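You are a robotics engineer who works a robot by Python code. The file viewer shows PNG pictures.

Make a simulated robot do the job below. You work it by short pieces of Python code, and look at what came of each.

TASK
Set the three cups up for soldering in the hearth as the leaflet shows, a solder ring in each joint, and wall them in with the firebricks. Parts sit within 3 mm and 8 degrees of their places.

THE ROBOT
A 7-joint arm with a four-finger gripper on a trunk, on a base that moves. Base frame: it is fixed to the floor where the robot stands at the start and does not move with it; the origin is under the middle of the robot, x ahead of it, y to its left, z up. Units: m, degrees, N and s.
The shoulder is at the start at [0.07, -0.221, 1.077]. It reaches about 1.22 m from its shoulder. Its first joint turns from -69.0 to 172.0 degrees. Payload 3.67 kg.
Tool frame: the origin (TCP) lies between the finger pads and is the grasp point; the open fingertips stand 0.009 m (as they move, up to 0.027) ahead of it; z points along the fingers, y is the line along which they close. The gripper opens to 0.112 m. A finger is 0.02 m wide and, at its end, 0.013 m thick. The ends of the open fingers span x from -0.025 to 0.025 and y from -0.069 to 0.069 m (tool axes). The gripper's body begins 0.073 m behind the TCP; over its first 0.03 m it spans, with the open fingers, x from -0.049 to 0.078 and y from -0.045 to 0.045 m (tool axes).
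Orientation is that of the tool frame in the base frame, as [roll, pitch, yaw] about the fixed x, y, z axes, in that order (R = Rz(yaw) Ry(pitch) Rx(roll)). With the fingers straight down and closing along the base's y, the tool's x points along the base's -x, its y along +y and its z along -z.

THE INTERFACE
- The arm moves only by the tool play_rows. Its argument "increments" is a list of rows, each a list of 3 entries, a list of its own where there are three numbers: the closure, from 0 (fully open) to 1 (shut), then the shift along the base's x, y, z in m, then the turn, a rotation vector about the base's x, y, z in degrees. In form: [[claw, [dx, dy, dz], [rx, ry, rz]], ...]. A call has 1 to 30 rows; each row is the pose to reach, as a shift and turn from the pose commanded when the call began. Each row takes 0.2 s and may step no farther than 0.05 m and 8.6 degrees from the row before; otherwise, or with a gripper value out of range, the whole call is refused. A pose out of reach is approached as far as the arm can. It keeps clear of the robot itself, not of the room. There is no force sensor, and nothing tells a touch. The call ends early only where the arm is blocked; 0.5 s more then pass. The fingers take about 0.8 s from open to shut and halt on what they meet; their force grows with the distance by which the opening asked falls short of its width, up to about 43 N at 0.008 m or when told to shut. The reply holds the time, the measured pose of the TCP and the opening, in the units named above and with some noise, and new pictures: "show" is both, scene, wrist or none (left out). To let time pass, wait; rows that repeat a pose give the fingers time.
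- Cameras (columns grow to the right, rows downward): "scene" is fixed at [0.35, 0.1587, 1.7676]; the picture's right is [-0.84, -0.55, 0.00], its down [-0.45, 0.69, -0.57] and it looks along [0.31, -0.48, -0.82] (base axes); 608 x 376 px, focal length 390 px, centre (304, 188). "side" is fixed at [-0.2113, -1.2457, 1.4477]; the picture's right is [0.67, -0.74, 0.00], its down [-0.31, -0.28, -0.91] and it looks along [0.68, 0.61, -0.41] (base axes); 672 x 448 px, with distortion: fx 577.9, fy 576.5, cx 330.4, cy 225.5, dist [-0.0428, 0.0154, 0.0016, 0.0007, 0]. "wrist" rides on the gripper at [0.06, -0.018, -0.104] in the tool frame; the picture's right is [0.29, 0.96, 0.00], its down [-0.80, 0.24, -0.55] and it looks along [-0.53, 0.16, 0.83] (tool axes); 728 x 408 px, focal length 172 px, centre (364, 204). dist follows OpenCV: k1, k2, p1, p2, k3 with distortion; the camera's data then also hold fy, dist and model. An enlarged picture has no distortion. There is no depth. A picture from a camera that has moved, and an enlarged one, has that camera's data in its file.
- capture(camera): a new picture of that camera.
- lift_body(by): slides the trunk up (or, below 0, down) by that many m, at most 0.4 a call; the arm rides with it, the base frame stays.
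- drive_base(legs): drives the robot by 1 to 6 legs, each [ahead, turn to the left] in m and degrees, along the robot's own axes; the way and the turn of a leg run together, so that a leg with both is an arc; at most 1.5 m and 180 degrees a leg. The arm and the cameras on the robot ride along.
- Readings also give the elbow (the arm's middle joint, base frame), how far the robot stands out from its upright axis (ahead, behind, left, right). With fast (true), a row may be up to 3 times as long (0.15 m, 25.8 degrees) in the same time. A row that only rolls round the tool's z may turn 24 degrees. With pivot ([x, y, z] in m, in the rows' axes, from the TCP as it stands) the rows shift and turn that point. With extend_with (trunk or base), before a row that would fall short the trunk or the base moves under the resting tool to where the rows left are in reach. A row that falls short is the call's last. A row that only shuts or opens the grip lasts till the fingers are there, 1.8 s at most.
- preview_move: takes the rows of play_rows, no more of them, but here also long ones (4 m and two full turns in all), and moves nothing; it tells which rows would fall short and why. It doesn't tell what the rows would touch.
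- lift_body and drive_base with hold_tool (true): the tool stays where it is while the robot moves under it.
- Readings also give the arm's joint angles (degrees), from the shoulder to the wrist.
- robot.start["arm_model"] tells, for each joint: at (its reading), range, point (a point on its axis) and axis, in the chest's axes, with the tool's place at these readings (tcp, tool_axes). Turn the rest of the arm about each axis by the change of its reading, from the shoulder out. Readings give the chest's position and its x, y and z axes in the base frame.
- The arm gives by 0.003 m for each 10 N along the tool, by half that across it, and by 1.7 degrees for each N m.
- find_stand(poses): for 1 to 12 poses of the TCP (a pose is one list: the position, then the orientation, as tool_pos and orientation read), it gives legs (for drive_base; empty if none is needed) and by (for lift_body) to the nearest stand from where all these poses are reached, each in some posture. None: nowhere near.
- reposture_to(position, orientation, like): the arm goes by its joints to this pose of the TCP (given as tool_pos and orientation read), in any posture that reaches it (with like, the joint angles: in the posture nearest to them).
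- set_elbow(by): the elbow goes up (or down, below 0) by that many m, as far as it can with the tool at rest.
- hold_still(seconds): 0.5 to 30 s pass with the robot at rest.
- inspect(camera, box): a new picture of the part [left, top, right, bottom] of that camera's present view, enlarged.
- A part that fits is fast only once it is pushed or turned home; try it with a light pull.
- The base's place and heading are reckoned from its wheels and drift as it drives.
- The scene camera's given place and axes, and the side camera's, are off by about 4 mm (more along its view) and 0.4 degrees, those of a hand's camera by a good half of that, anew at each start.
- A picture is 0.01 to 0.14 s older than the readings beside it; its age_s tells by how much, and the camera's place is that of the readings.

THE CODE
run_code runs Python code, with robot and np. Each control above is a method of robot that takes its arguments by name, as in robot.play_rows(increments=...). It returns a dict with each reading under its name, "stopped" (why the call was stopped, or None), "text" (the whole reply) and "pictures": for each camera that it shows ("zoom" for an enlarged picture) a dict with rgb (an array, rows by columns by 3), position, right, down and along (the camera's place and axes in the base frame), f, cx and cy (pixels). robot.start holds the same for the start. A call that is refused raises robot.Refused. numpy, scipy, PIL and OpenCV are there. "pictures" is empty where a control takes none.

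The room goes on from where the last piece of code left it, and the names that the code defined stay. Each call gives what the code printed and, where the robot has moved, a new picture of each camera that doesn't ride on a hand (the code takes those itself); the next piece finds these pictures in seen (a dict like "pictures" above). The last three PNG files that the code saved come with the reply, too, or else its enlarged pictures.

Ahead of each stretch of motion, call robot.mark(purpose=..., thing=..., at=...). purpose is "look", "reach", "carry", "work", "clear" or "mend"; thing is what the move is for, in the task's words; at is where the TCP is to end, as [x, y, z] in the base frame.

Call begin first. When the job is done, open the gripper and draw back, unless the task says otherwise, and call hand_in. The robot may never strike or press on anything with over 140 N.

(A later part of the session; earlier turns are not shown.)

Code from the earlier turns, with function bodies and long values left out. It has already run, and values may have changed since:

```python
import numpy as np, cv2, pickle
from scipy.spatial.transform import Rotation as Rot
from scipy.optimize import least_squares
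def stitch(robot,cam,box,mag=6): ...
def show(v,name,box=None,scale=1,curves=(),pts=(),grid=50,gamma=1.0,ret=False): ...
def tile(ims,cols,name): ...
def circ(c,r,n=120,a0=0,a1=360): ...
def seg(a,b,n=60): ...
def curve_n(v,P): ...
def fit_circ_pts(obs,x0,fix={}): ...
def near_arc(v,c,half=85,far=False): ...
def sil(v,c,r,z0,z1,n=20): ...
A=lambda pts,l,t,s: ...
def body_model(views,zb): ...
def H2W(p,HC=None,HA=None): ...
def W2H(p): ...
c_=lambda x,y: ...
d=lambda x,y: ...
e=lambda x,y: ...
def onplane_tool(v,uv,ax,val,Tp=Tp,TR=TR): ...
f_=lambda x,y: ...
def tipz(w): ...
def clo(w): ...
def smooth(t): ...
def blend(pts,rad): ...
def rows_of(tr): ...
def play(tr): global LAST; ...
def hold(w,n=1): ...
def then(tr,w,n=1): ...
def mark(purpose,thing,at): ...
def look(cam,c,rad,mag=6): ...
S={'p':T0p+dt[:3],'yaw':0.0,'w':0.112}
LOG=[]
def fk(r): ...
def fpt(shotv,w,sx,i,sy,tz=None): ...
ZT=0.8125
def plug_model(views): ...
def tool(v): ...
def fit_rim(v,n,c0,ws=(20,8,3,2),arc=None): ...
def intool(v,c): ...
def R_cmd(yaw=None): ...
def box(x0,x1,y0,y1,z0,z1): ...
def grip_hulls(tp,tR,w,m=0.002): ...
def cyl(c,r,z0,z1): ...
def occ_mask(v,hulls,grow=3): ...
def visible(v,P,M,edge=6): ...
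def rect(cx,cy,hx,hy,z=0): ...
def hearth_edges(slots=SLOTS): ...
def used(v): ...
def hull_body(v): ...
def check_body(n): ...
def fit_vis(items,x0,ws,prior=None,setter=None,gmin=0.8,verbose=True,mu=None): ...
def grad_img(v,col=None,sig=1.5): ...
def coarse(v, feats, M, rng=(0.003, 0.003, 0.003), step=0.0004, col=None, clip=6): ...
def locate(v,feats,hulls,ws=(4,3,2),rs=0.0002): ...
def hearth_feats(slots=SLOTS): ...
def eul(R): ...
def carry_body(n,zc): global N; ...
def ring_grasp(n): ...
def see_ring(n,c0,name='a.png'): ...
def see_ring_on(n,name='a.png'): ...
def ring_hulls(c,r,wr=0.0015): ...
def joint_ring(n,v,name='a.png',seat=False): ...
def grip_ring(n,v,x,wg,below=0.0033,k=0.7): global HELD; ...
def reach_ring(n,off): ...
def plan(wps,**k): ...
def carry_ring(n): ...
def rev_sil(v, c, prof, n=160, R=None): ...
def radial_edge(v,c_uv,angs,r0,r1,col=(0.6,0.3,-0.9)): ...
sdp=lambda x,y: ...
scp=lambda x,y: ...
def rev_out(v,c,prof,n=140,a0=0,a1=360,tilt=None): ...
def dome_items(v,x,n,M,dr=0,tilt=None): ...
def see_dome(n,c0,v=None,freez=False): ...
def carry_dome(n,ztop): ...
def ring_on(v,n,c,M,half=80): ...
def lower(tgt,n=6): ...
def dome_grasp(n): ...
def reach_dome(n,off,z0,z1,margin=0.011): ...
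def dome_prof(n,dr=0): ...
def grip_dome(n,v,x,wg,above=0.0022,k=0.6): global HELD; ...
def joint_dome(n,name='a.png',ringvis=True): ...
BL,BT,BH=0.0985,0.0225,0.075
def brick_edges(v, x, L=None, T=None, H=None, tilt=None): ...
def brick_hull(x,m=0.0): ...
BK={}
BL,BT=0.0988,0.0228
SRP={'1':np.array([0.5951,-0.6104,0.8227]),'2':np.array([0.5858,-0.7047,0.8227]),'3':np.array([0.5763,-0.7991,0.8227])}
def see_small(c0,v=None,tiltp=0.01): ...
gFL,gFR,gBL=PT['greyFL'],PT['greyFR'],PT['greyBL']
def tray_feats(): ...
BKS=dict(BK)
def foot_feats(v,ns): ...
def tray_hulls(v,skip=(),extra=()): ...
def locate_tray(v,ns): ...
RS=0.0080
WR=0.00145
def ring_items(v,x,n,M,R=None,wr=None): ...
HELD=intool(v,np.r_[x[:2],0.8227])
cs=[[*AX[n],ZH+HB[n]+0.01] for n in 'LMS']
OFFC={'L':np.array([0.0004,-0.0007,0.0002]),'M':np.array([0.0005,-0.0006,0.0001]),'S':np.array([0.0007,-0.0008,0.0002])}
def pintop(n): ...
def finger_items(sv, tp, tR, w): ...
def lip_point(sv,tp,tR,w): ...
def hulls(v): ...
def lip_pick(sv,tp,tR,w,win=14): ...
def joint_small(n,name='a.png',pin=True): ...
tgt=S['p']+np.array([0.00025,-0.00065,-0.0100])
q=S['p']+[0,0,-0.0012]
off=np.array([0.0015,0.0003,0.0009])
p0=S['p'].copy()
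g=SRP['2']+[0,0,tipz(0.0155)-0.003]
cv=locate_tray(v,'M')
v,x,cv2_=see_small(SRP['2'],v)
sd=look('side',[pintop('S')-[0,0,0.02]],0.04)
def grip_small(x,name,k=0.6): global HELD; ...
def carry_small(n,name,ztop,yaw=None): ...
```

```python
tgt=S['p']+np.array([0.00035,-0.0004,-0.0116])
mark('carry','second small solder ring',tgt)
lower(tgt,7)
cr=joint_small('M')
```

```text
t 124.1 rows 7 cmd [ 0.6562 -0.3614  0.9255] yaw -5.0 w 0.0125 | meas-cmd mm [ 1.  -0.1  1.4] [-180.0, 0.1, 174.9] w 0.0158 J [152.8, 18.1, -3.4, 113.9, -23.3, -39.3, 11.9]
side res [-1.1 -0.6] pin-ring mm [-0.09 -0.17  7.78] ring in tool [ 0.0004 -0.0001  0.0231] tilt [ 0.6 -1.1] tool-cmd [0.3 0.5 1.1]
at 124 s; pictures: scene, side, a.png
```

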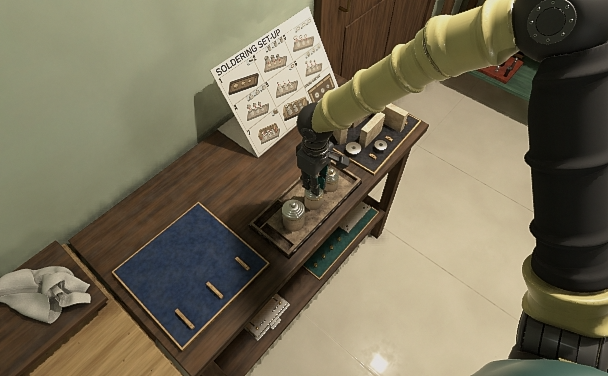

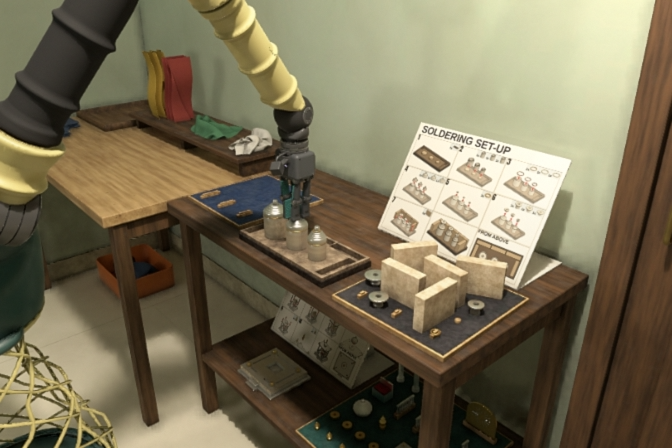

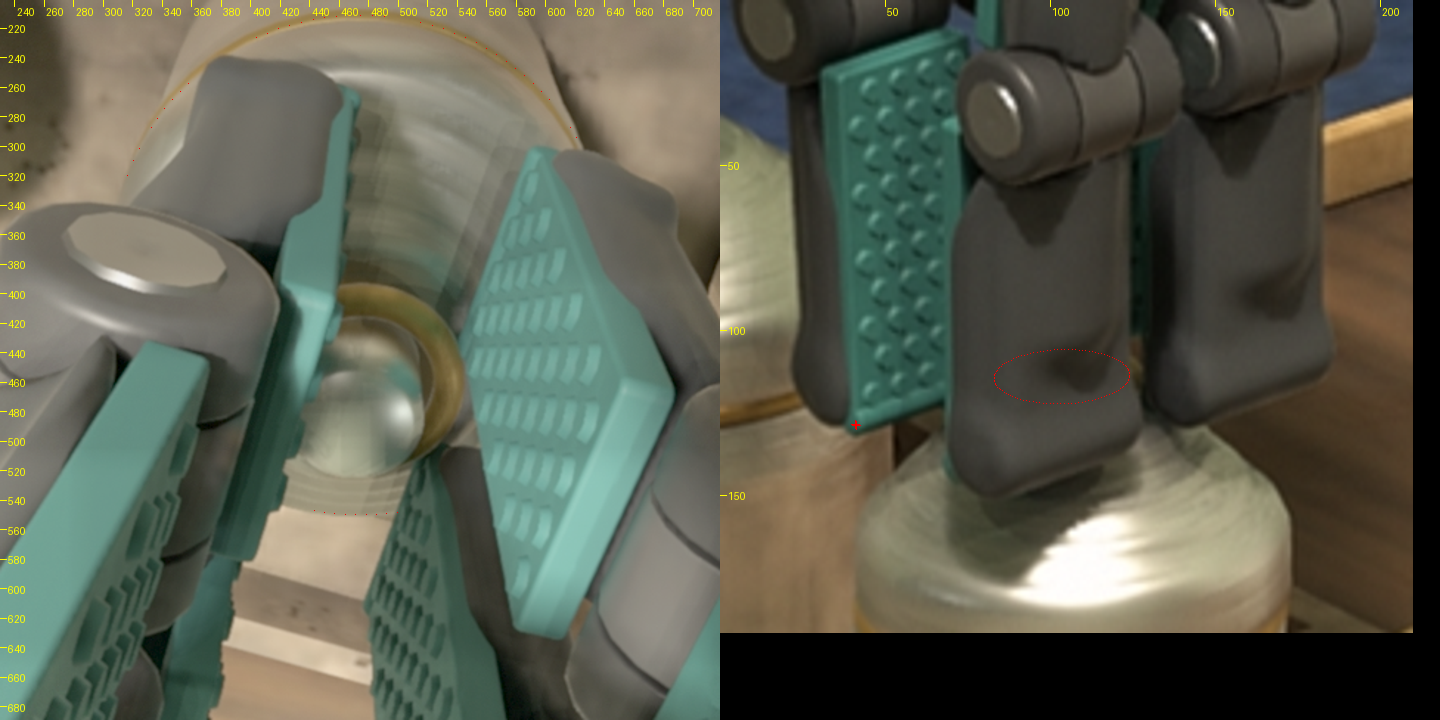

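```python
def gboxes(w):
    tz=tipz(w); kz=tz-0.050; B_=[]
    for s in (1,-1):
        for x0,x1 in ((0.005,0.025),(-0.025,-0.005)):
            B_.append((x0,x1,*sorted((s*w/2,s*(w/2+0.013))),kz,tz))
            B_.append((x0-0.002,x1+0.002,*sorted((s*(w/2+0.003),s*(w/2+0.020))),kz-0.008,kz+0.008))
            for t in np.linspace(0.15,1,5):
                yc=(w/2+0.012)*(1-t)+0.028*t; zc=kz*(1-t)-0.079*t
                B_.append((x0,x1,*sorted((s*(yc-0.012),s*(yc+0.009))),zc-0.007,zc+0.007))
    B_.append((-0.049,0.10,-0.047,0.047,-0.2,-0.073))
    return np.array(B_)
def brick_pts(x):
    g=[]
    for z in np.linspace(-BH,0,16):
        g+=[q+[0,0,z] for q in [seg((-BL/2,-BT/2,0),(BL/2,-BT/2,0),50),seg((-BL/2,BT/2,0),(BL/2,BT/2,0),50),seg((-BL/2,-BT/2,0),(-BL/2,BT/2,0),12),seg((BL/2,-BT/2,0),(BL/2,BT/2,0),12)]]
    g.append(seg((-BL/2,0,0),(BL/2,0,0),50))
    return np.array(x[:3])+np.concatenate(g)@Rot.from_euler('z',x[3]).as_matrix().T
def clearance(p,yaw,w,obs):
    Bx=gboxes(w); R=R_cmd(yaw); out={}
    for k,P_ in obs.items():
        q=(P_-p)@R; lo=Bx[None,:,0::2]-q[:,None]; hi=q[:,None]-Bx[None,:,1::2]; d=np.maximum(lo,hi)
        dist=np.where((d<0).all(-1),d.max(-1),np.linalg.norm(np.maximum(d,0),axis=-1)); out[k]=round(float(dist.min())*1000,1)
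    return out
aE=BK['E'][3]; uE=np.array([np.cos(aE),np.sin(aE),0]); nE=np.array([-np.sin(aE),np.cos(aE),0])
BK['E'][2]=0.8878; BKS['E']=BK['E']
obs={k:brick_pts(BK[k]) for k in BK}
g3=SRP['3']+[0,0,0.023]
print('ring 3 now',clearance(g3,-6,0.020,obs))
E2=BK['E'].copy(); E2[:3]+=0.020*nE
print('ring 3 after',clearance(g3,-6,0.026,{'E':brick_pts(E2)}))
gE=BK['E'][:3]-0.024*uE+[0,0,tipz(0.023)-0.027]
o2={k:obs[k] for k in 'BC'}
print('grasp E',clearance(gE,np.degrees(aE),0.035,o2),'set E',clearance(gE+0.020*nE,np.degrees(aE),0.031,o2))
mark('clear','second small solder ring',S['p']+[0,0,0.03])
play(hold(0.026,1))
off=np.array([0.0006,-0.0005,0.0005]); p0=S['p'].copy()
mark('reach','firebrick that blocks the third small solder ring',gE)
play(plan([np.r_[p0[:2],0.962],np.r_[gE[:2]-off[:2],0.945],gE-off],yaw=-6,w=0.036,rad=[0.022,0.025],v1=0.006))
v=stitch(robot,'wrist',[200,40,500,260]); sd=look('side',gE+[0.01,0,-0.03],0.08)
tp,tR=tool(v)
tile([show(v,None,curves=[e for k,e in brick_edges(v,BK['E'])]+[circ(SRP['3'],RS)],ret=True,scale=0.55),show(sd,None,ret=True,scale=1.3)],2,'a.png')
```

```text
ring 3 now {'A': 155.6, 'B': 43.0, 'C': 65.7, 'D': 116.8, 'E': -7.0}
ring 3 after {'E': 6.3}
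grasp E {'B': 13.7, 'C': 69.8} set E {'B': 0.3, 'C': 68.0}
t 124.8 rows 1 cmd [ 0.6562 -0.3614  0.9255] yaw -5.0 w 0.0260 | meas-cmd mm [ 0.9 -0.3  1.5] [-180.0, 0.0, 174.9] w 0.0258 J [152.8, 18.2, -3.4, 113.9, -23.3, -39.3, 11.9]
t 128.6 rows 17 cmd [ 0.5926 -0.7674  0.8867] yaw -6.0 w 0.0360 | meas-cmd mm [ 1.1 -0.4 -0.5] [179.9, -0.1, 174.0] w 0.036 J [157.4, 45.9, -24.5, 90.5, -34.8, -50.8, -15.4]
at 129 s; pictures: scene, side, a.png
```

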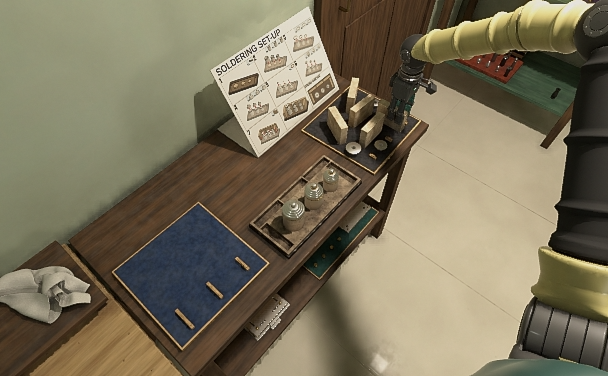

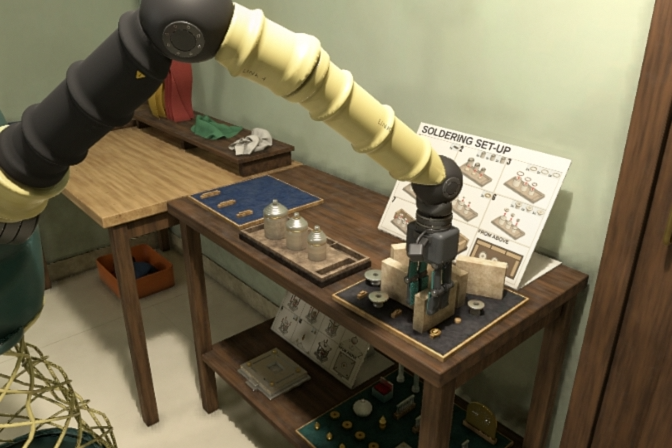

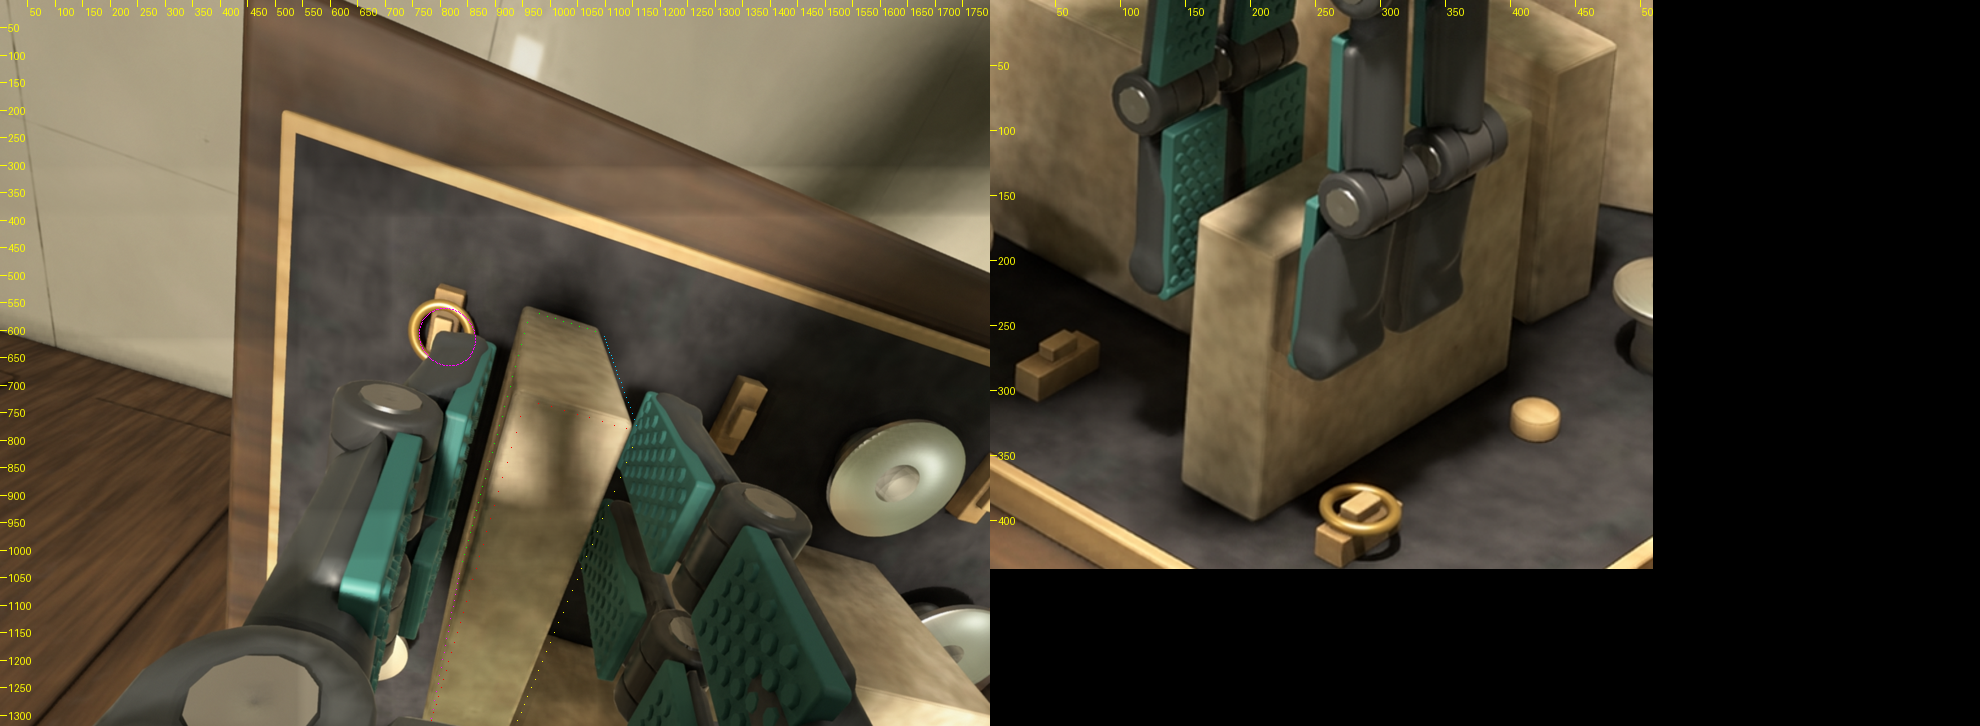

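```python
cv=locate_tray(v,'M'); tp,tR=tool(v); M=occ_mask(v,grip_hulls(tp,tR,0.036,0.001),3)
v_,x3,_=see_small(SRP['3'],v)
def fit_brick(v,x0,M,prior=(1,1,1e-5,1),ws=(10,5,3,2)):
    return fit_vis(lambda x:[(v,e,'edge',M) for k,e in brick_edges(v,x) if k!='crease'],x0,ws,prior=prior)
y=fit_brick(v,BK['E'],M); print(np.degrees(y[3]),intool(v,y[:3]))
dE=0.020*nE-0.010*uE
print(clearance(gE+dE,-6,0.032,o2))
mark('carry','firebrick that blocks the third small solder ring',gE+dE)
r=play(hold(0.0145,1)); p0=S['p'].copy()
play(plan([p0+[0,0,0.006],p0+dE+[0,0,0.006],p0+dE+[0,0,0.0002]],rad=0.005,acc=0.003))
sd=look('side',gE+[0.01,0,-0.03],0.08); show(sd,'a.png',scale=1.5)
```

```text
fit [ 0.0015  0.0007  0.0006 -0.      0.0002 -0.0003] mad 0.26 n 247
tool-cmd [-0.1  0.5  0.4] [179.9    0.22 174.05]
fit [ 0.5761 -0.7991  0.8228 -0.0037 -0.0036] mad 0.20 n 152
ring in tool [ 0.0132 -0.0338  0.0642] tilt [-0.2 -0.2] tips below centre -0.0377 tool-cmd [0.  0.4 0.3]
fit [ 0.6161 -0.7712  0.8878 -0.1131] mad 0.30 n 50
-6.477592816461359 [-0.0239 -0.0018 -0.0006]
{'B': 10.3, 'C': 77.8}
t 129.1 rows 1 cmd [ 0.5926 -0.7674  0.8867] yaw -6.0 w 0.0145 | meas-cmd mm [ 0.6 -0.3 -0.4] [179.9, -0.1, 174.0] w 0.024 J [157.5, 45.9, -24.6, 90.6, -34.8, -50.9, -15.4]
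t 130.8 rows 7 cmd [ 0.5848 -0.7465  0.8869] yaw -6.0 w 0.0145 | meas-cmd mm [ 1.  -1.6  0.8] [179.8, -0.2, 174.0] w 0.024 J [158.6, 44.4, -25.5, 93.9, -34.6, -49.2, -14.1]
at 131 s; pictures: scene, side, a.png
```

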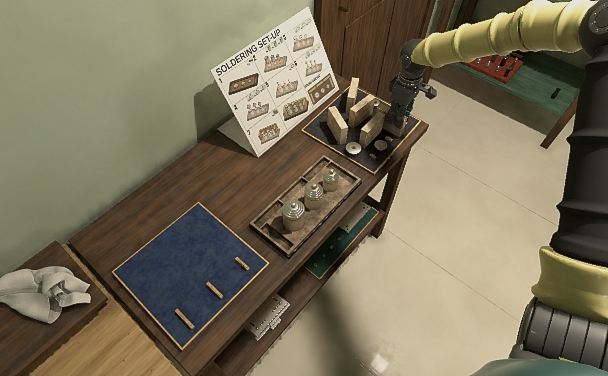

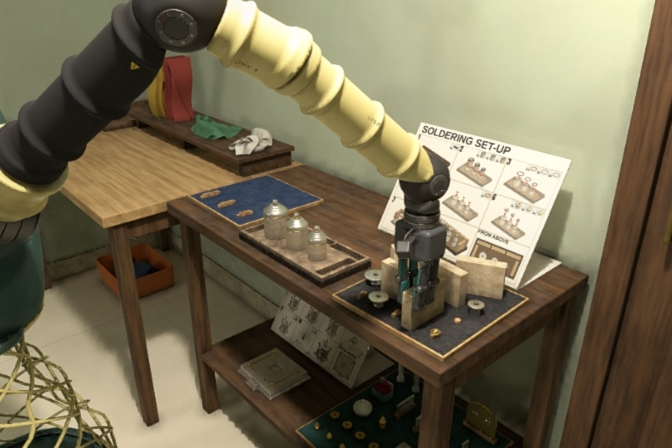

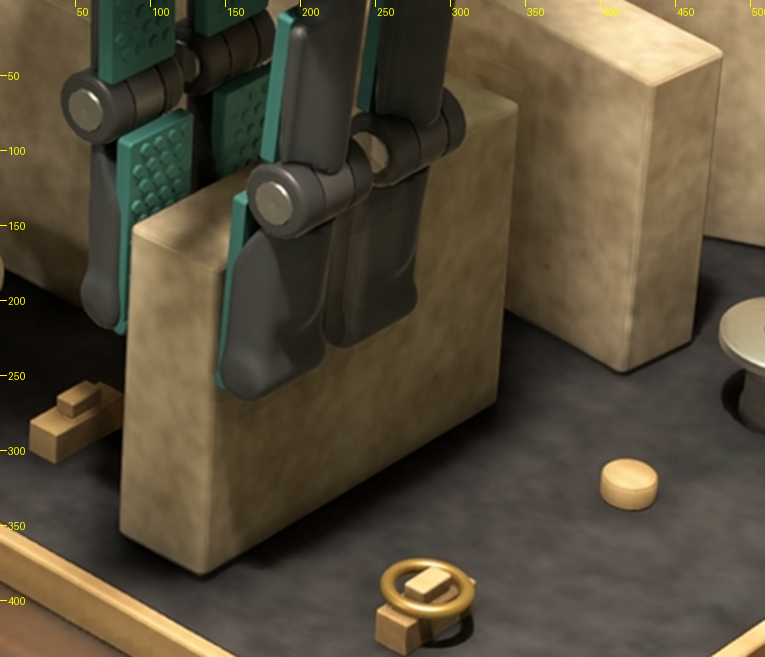

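```python
v=stitch(robot,'wrist',[200,40,500,260]); BKS['E']=BK['E']=np.r_[BK['E'][:3]+dE,np.radians(-6)]
cv=locate_tray(v,'M'); tp,tR=tool(v); M=occ_mask(v,grip_hulls(tp,tR,0.024,0.0),2)
y=fit_vis(lambda x:[(v,e,'edge',M) for k,e in brick_edges(v,x[:4],None,x[4]) if k!='crease']+[(sd,e,'edge',occ_mask(sd,grip_hulls(tp,tR,0.024),3)) for k,e in brick_edges(sd,x[:4],None,x[4]) if k!='crease'],np.r_[BK['E'],BT],(8,4,3,2)); print(np.degrees(y[3]),intool(v,y[:3]))
show(v,'b.png',box=(600,400,1400,1320),curves=used(v))
BKS['E']=BK['E']=np.r_[y[:2],0.8878,y[3]]
g3=SRP['3']+[0,0,0.0230]; print(clearance(g3,-6,0.026,{'E':brick_pts(BK['E'])}))
mark('clear','firebrick that blocks the third small solder ring',S['p']+[0,0,0.04])
play([(S['p']+[0,0,-0.0005],S['yaw'],0.033)])
off=np.array([0.0003,-0.0003,0.0005]); p0=S['p'].copy()
mark('reach','third small solder ring',g3)
play(plan([np.r_[p0[:2],0.937],np.r_[g3[:2]-off[:2],0.937],g3-off+[0,0,0.0005]],w=0.025,wspan=(0.35,0.55),rad=[0.014,0.02],v1=0.004,acc=0.009))
v=stitch(robot,'wrist',[230,70,480,240]); cv=locate_tray(v,'')
v,x,cv2_=see_small(SRP['3'],v)
show(v,'a.png',box=(300,100,1300,900),curves=cv+cv2_)
```

```text
fit [-0.0006  0.0009  0.0003 -0.0001  0.0002 -0.0002] mad 0.24 n 256
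tool-cmd [0.3 0.3 1.1] [179.94   0.06 174.05]
fit [ 0.6087 -0.7498  0.8894 -0.1014  0.0232] mad 0.39 n 95
-5.809904699382772 [-0.0239 -0.0011 -0.0014]
{'E': 5.8}
t 131.3 rows 1 cmd [ 0.5848 -0.7465  0.8864] yaw -6.0 w 0.0330 | meas-cmd mm [ 0.5 -1.   0.2] [179.8, -0.2, 174.0] w 0.0323 J [158.5, 44.5, -25.4, 93.9, -34.5, -49.2, -14.1]
t 134.9 rows 12 cmd [ 0.576  -0.7988  0.8457] yaw -6.0 w 0.0250 | meas-cmd mm [ 0.1 -1.3  1.3] [179.8, -0.1, 174.0] w 0.0247 J [156.1, 49.1, -25.9, 89.0, -36.0, -49.0, -17.4]
fit [ 0.0008  0.0004  0.0004 -0.      0.      0.    ] mad 0.01 n 81
tool-cmd [-0.1  1.2  1.5] [179.82   0.25 174.1 ]
fit [ 0.576  -0.7992  0.823   0.0015 -0.0053] mad 0.25 n 229
ring in tool [-0.0002 -0.0016  0.0242] tilt [ 0.1 -0.3] tips below centre 0.0022 tool-cmd [0.2 1.3 1.2]
at 135 s; pictures: scene, side, b.png, a.png
```

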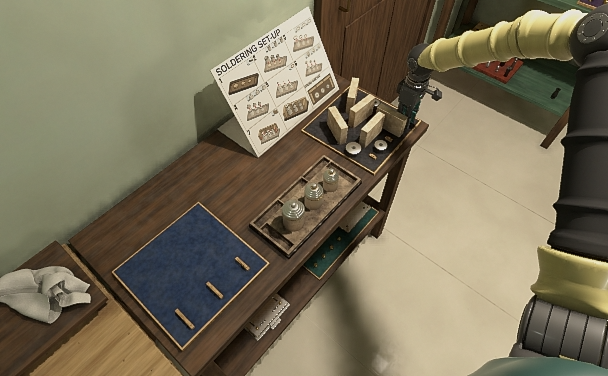

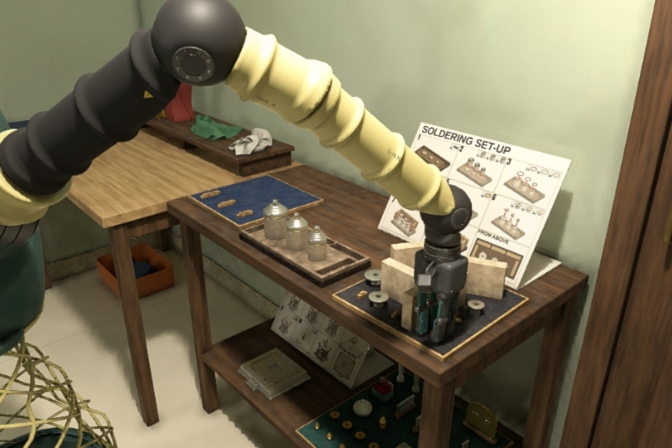

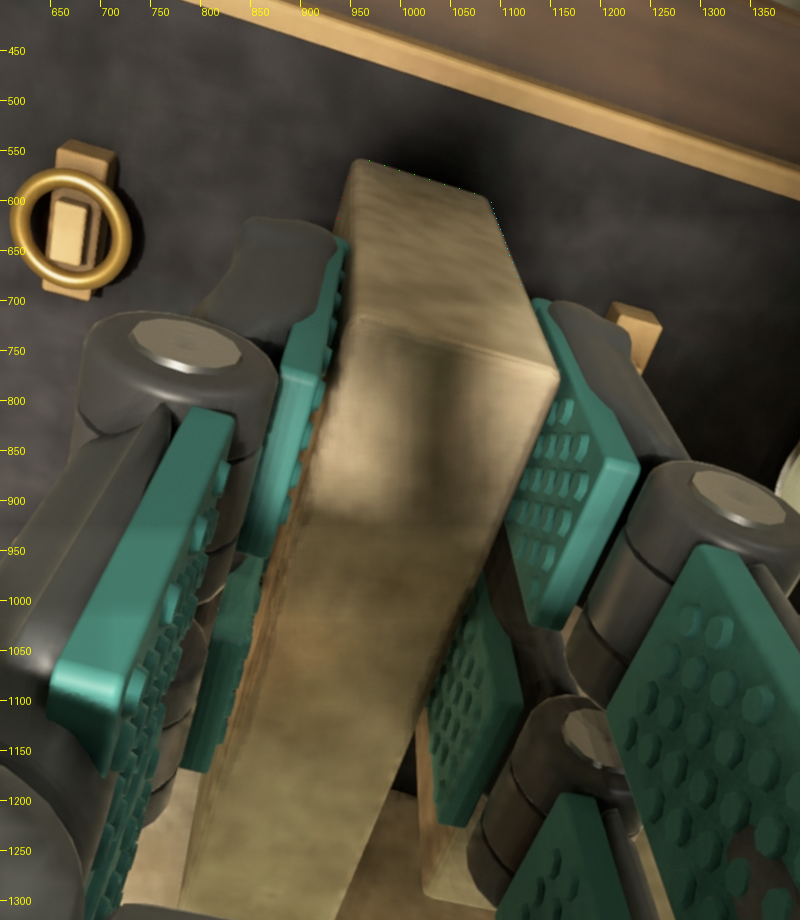

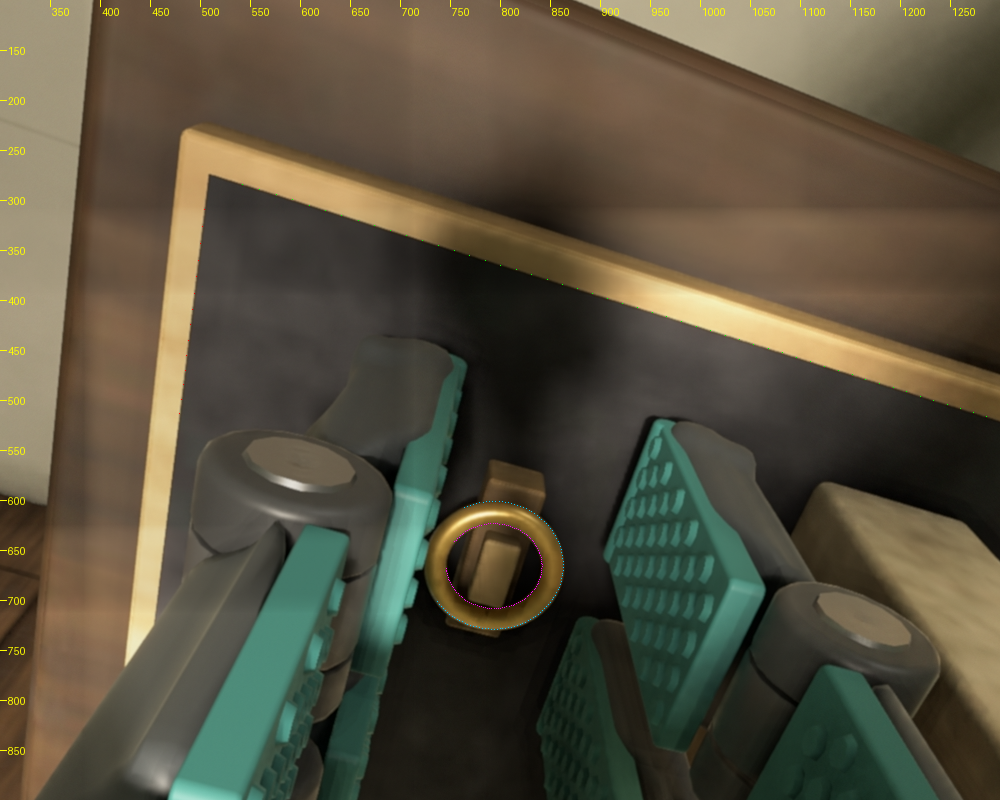

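```python
grip_small(x,'third small solder ring',0.7)
OFFC['L']=np.array([0.0002,0.0003,0.001])
carry_small('L','third small solder ring',0.92)
cr=joint_small('L')
```

```text
corr [ 0.  -1.1 -0.9]
t 135.4 rows 2 cmd [ 0.576  -0.7999  0.8448] yaw -6.0 w 0.0125 | meas-cmd mm [1.3 2.3 2.9] [179.8, -0.1, 174.0] w 0.0156 J [155.7, 49.4, -25.6, 88.4, -35.9, -49.2, -17.7]
fit [ 0.001  -0.0004  0.0237 -0.0023  0.0229] mad 0.22 n 148
held [ 0.001  -0.0004  0.0237] tilt [-0.1  1.3]
t 142.2 rows 29 cmd [ 0.6682 -0.2772  0.9453] yaw -6.0 w 0.0125 | meas-cmd mm [ 2.  -0.9  0.9] [180.0, -0.2, 174.0] w 0.0128 J [152.6, 9.8, 0.7, 113.8, -14.3, -39.4, 13.2]
side res [-10.3  10.6] pin-ring mm [ 4.04 -1.95  0.59] ring in tool [ 0.0015 -0.0008  0.0237] tilt [ 0.1 -0.4] tool-cmd [-3.4  2.6 -3.1]
at 142 s; pictures: scene, side, b.png, a.png
```

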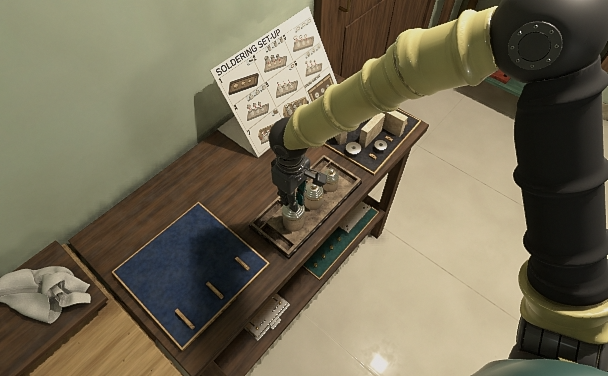

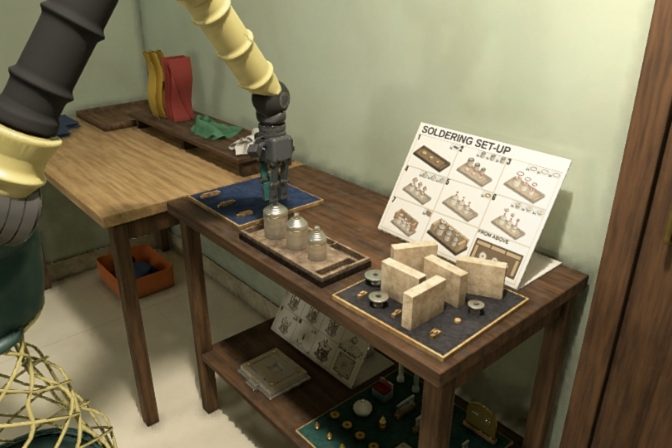

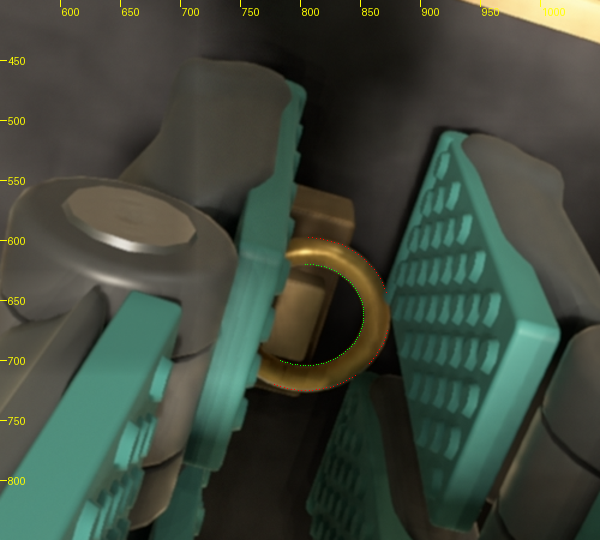

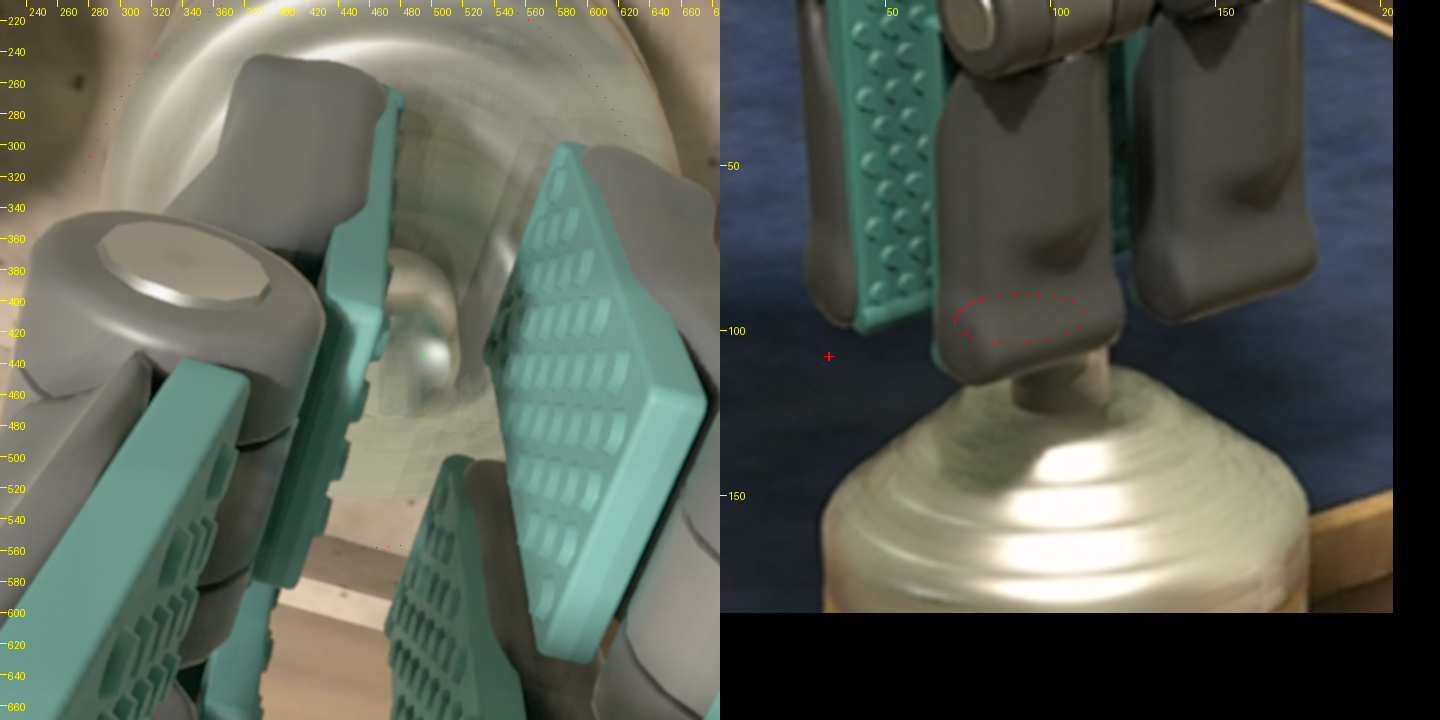

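```python
sd=look('side',SRP['3'],0.04); sc=look('scene',SRP['3'],0.05)
tile([show(sd,None,ret=True,scale=2.6,curves=[circ(SRP['3'],RS)],gamma=0.7),show(sc,None,ret=True,scale=3.2,curves=[circ(SRP['3'],RS)],gamma=0.7)],2,'a.png')
sdH=look('side',cs,0.04); show(sdH,'b.png',scale=2)
for p,y,w,r in LOG[-6:]: print(r['time_s'],((fk(r)[0]-p)*1000).round(1),((np.array(r['tool_pos'])-p)*1000).round(1),r['chest position'],r['joint angles'],r['trunk travel left (down, up)'])
```

```text
129.1 [-0.3 -0.4  1.6] [ 0.6 -0.3 -0.4] [0.0004, -0.0013, 1.0782] [157.5, 45.9, -24.6, 90.6, -34.8, -50.9, -15.4] [-0.525, 0.315]
130.8 [ 0.4 -1.5  2. ] [ 1.  -1.6  0.8] [0.0004, -0.0015, 1.0782] [158.6, 44.4, -25.5, 93.9, -34.6, -49.2, -14.1] [-0.525, 0.315]
131.3 [ 0.8 -0.4  1.2] [ 0.5 -1.   0.2] [0.0005, -0.0014, 1.0783] [158.5, 44.5, -25.4, 93.9, -34.5, -49.2, -14.1] [-0.525, 0.315]
134.9 [-1.1 -0.   0.9] [ 0.1 -1.3  1.3] [-0.0002, -0.0041, 1.0761] [156.1, 49.1, -25.9, 89.0, -36.0, -49.0, -17.4] [-0.525, 0.315]
135.4 [0.4 1.9 2.5] [1.3 2.3 2.9] [-0.0004, 0.0001, 1.0761] [155.7, 49.4, -25.6, 88.4, -35.9, -49.2, -17.7] [-0.525, 0.315]
142.2 [1.9 0.6 1.2] [ 2.  -0.9  0.9] [0.0009, -0.0002, 1.078] [152.6, 9.8, 0.7, 113.8, -14.3, -39.4, 13.2] [-0.525, 0.315]
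at 142 s; pictures: a.png, b.png
```

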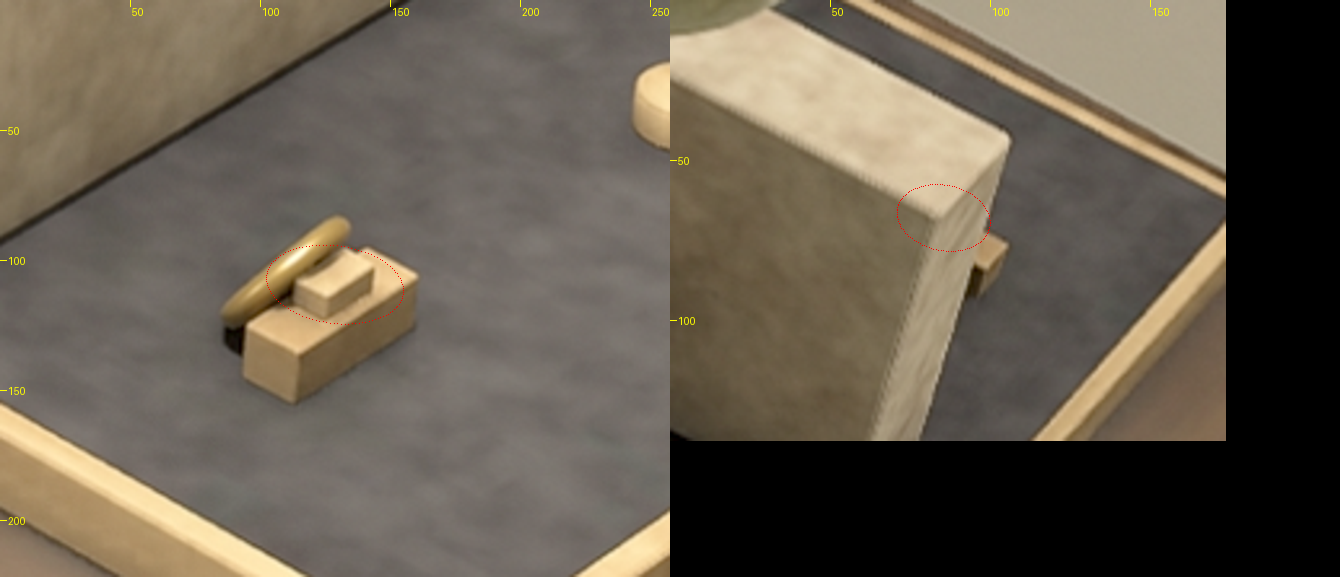

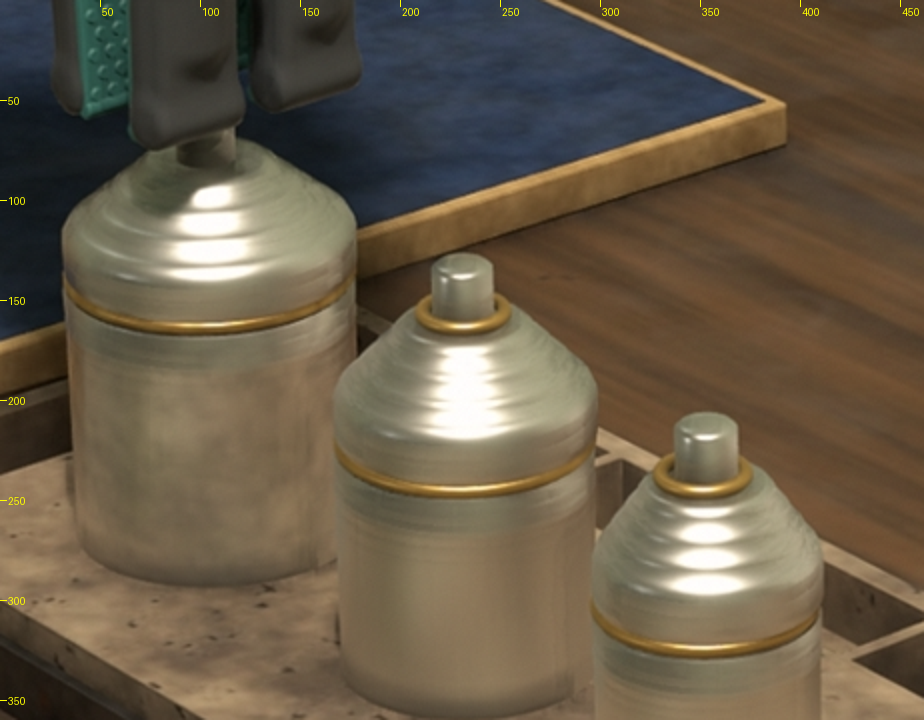

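```python
print(LAST['text'])
TA=np.arctan2((gFL-gFR)[1],(gFL-gFR)[0])-np.pi/2; print('tray angle',np.degrees(TA))
RT=Rot.from_euler('z',TA).as_matrix()
sp=lambda x,y:np.array([x,y])/2.6
# bar corners in the side view
for nm,uv,z in (('bot near',sp(294,403),ZT),('bot left',sp(244,378),ZT),('bot far',sp(415,327),ZT)):
    print(nm,(sd.onz(uv,z)-SRP['3'])@RT)
for z in (0.8205,0.821,0.8215): print(z,[((sd.onz(uv,z)-SRP['3'])@RT)[:2] for uv in (sp(297,351),sp(246,324),sp(419,276),sp(367,249))])
for z in (0.824,0.825): print('key',z,[((sd.onz(uv,z)-SRP['3'])@RT)[:2] for uv in (sp(329,297),sp(295,279),sp(375,268),sp(343,250))])
def lean_circ(x,n=100):
    # x: dx,dy (tray axes from the stand's middle), tilt, turn
    R=RT@Rot.from_euler('z',x[3]).as_matrix()@Rot.from_euler('x',-x[2]).as_matrix()
    c=np.r_[SRP['3'][:2]+(RT@[x[0],x[1],0])[:2],ZT+WR+RS*np.sin(x[2])]
    return c,R,c+circ([0,0,0],RS,n)@R.T
def torus_out(v,c,R,n=140):
    a=np.linspace(0,2*np.pi,n); C=c+np.stack([np.cos(a),np.sin(a),0*a],-1)*RS@R.T; T=np.stack([-np.sin(a),np.cos(a),0*a],-1)@R.T
    d=C-v.pose()[0]; nn=np.cross(d,T); nn/=np.linalg.norm(nn,axis=1,keepdims=True)
    if ((C-c)*nn).sum()<0: nn=-nn
    return C+WR*nn,C-WR*nn
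pk=[sp(234,311),sp(339,228)]
def f(x):
    uv=sd.proj(lean_circ(x,720)[2]); dd=(pk[1]-pk[0]); dd/=np.linalg.norm(dd); s=uv@dd; nn=np.array([-dd[1],dd[0]])
    edge=(x[1]-0.004)*np.sin(x[2])+(WR+RS*np.sin(x[2])-0.0087)*np.cos(x[2])   # distance of the bar's edge from the ring's plane
    return np.r_[uv[s.argmin()]-pk[0],uv[s.argmax()]-pk[1],(np.ptp(uv@nn)-2.5),x[3]/0.1,(edge-WR)/0.0005]
s=least_squares(f,[0,0.009,0.7,0],x_scale=[.001,.001,.05,.05],diff_step=None); LX=s.x; print(LX,np.degrees(LX[2:]),s.fun)
c,R,C=lean_circ(LX); print(c)
show(sd,'a.png',box=(60,60,180,170),scale=7,curves=[C],gamma=0.7,grid=10)
```

```text
time_s: 142.2
tool_pos: [0.6702, -0.2781, 0.9462]
orientation: [180.0, -0.2, 174.0]
gripper_width: 0.0128
joint angles: [152.6, 9.8, 0.7, 113.8, -14.3, -39.4, 13.2]
elbow: [0.3384, -0.3109, 1.5152]
joints allow a turn about the tool's z of: [110.0, -230.0]
trunk travel left (down, up): [-0.525, 0.315]
robot x, y, heading: [-0.0007, 0.0009, 0.1]
stands out: [0.73, 0.28, 0.3, 0.378]
chest position: [0.0009, -0.0002, 1.078]
chest axes: [[1.0, 0.0, -0.0001], [0.0, 1.0, 0.0003], [0.0001, -0.0003, 1.0]]
tray angle -5.653521233111665
bot near [-0.0105 -0.0031 -0.0102]
bot left [-0.0109  0.004  -0.0102]
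bot far [ 0.0122 -0.0034 -0.0102]
0.8205 [array([-0.0113, -0.0035]), array([-0.0115,  0.004 ]), array([ 0.0113, -0.0039]), array([0.0112, 0.0038])]
0.821 [array([-0.0119, -0.0039]), array([-0.012 ,  0.0036]), array([ 0.0107, -0.0043]), array([0.0106, 0.0033])]
0.8215 [array([-0.0125, -0.0043]), array([-0.0126,  0.0031]), array([ 0.0101, -0.0047]), array([0.01  , 0.0029])]
key 0.824 [array([-0.0041, -0.0022]), array([-0.0042,  0.0028]), array([ 0.0046, -0.0022]), array([0.0047, 0.0026])]
key 0.825 [array([-0.0053, -0.003 ]), array([-0.0053,  0.0019]), array([ 0.0034, -0.0031]), array([0.0035, 0.0018])]
[0.001  0.0077 0.8992 0.1223] [51.5222  7.0096] [-0.0389  0.2305  0.5841  0.631  -0.0898  1.2234  1.6559]
[ 0.5781 -0.7915  0.8202]
at 142 s; pictures: a.png
```

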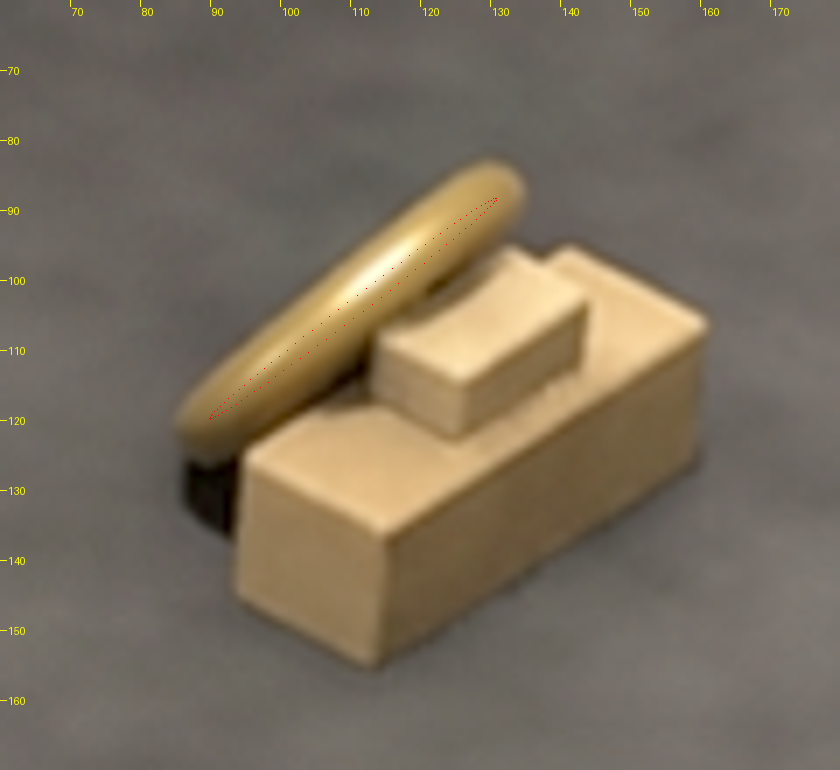

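```python
SC0=np.array([*SRP['3'][:2],0])+RT@[0.0003,0.0002,0]
g=np.r_[(SC0+RT@[0.001,0,0])[:2],ZT+0.0035+tipz(0.019)]
yawR=np.degrees(TA)-90
print(clearance(g,yawR,0.036,{'E':brick_pts(BK['E'])}))
off=np.array([0.0002,0.0005,0.001]); p0=S['p'].copy()
tr=plan([np.r_[p0[:2],0.98],np.r_[g[:2]-off[:2],0.955],g-off+[0,0,0.001]],yaw=yawR,w=0.036,rad=[0.025,0.04],yspan=(0.1,0.72),wspan=(0.1,0.4),v1=0.003,vmax=0.04,acc=0.01)
print(len(tr),robot.preview_move(increments=rows_of(tr)[:30])['text'])
mark('mend','third small solder ring',g)
r=play(tr); print(r['chest position'])
v=stitch(robot,'wrist',[270,90,460,240]); sd=look('side',SRP['3'],0.04)
tile([show(v,None,ret=True,gamma=0.7,curves=[lean_circ(LX)[2]]),show(sd,None,ret=True,scale=2.6,gamma=0.7)],2,'a.png')
```

```text
{'E': 13.7}
28 every row is in reach
t 148.1 rows 28 cmd [ 0.5774 -0.7995  0.8422] yaw -95.7 w 0.0360 | meas-cmd mm [ 2.3 -1.1 -0.9] [180.0, -0.2, 84.5] w 0.036 J [141.5, 33.3, -37.9, 87.9, 3.9, -43.2, 44.0]
[0.0002, -0.0004, 1.0762]
at 148 s; pictures: scene, side
```

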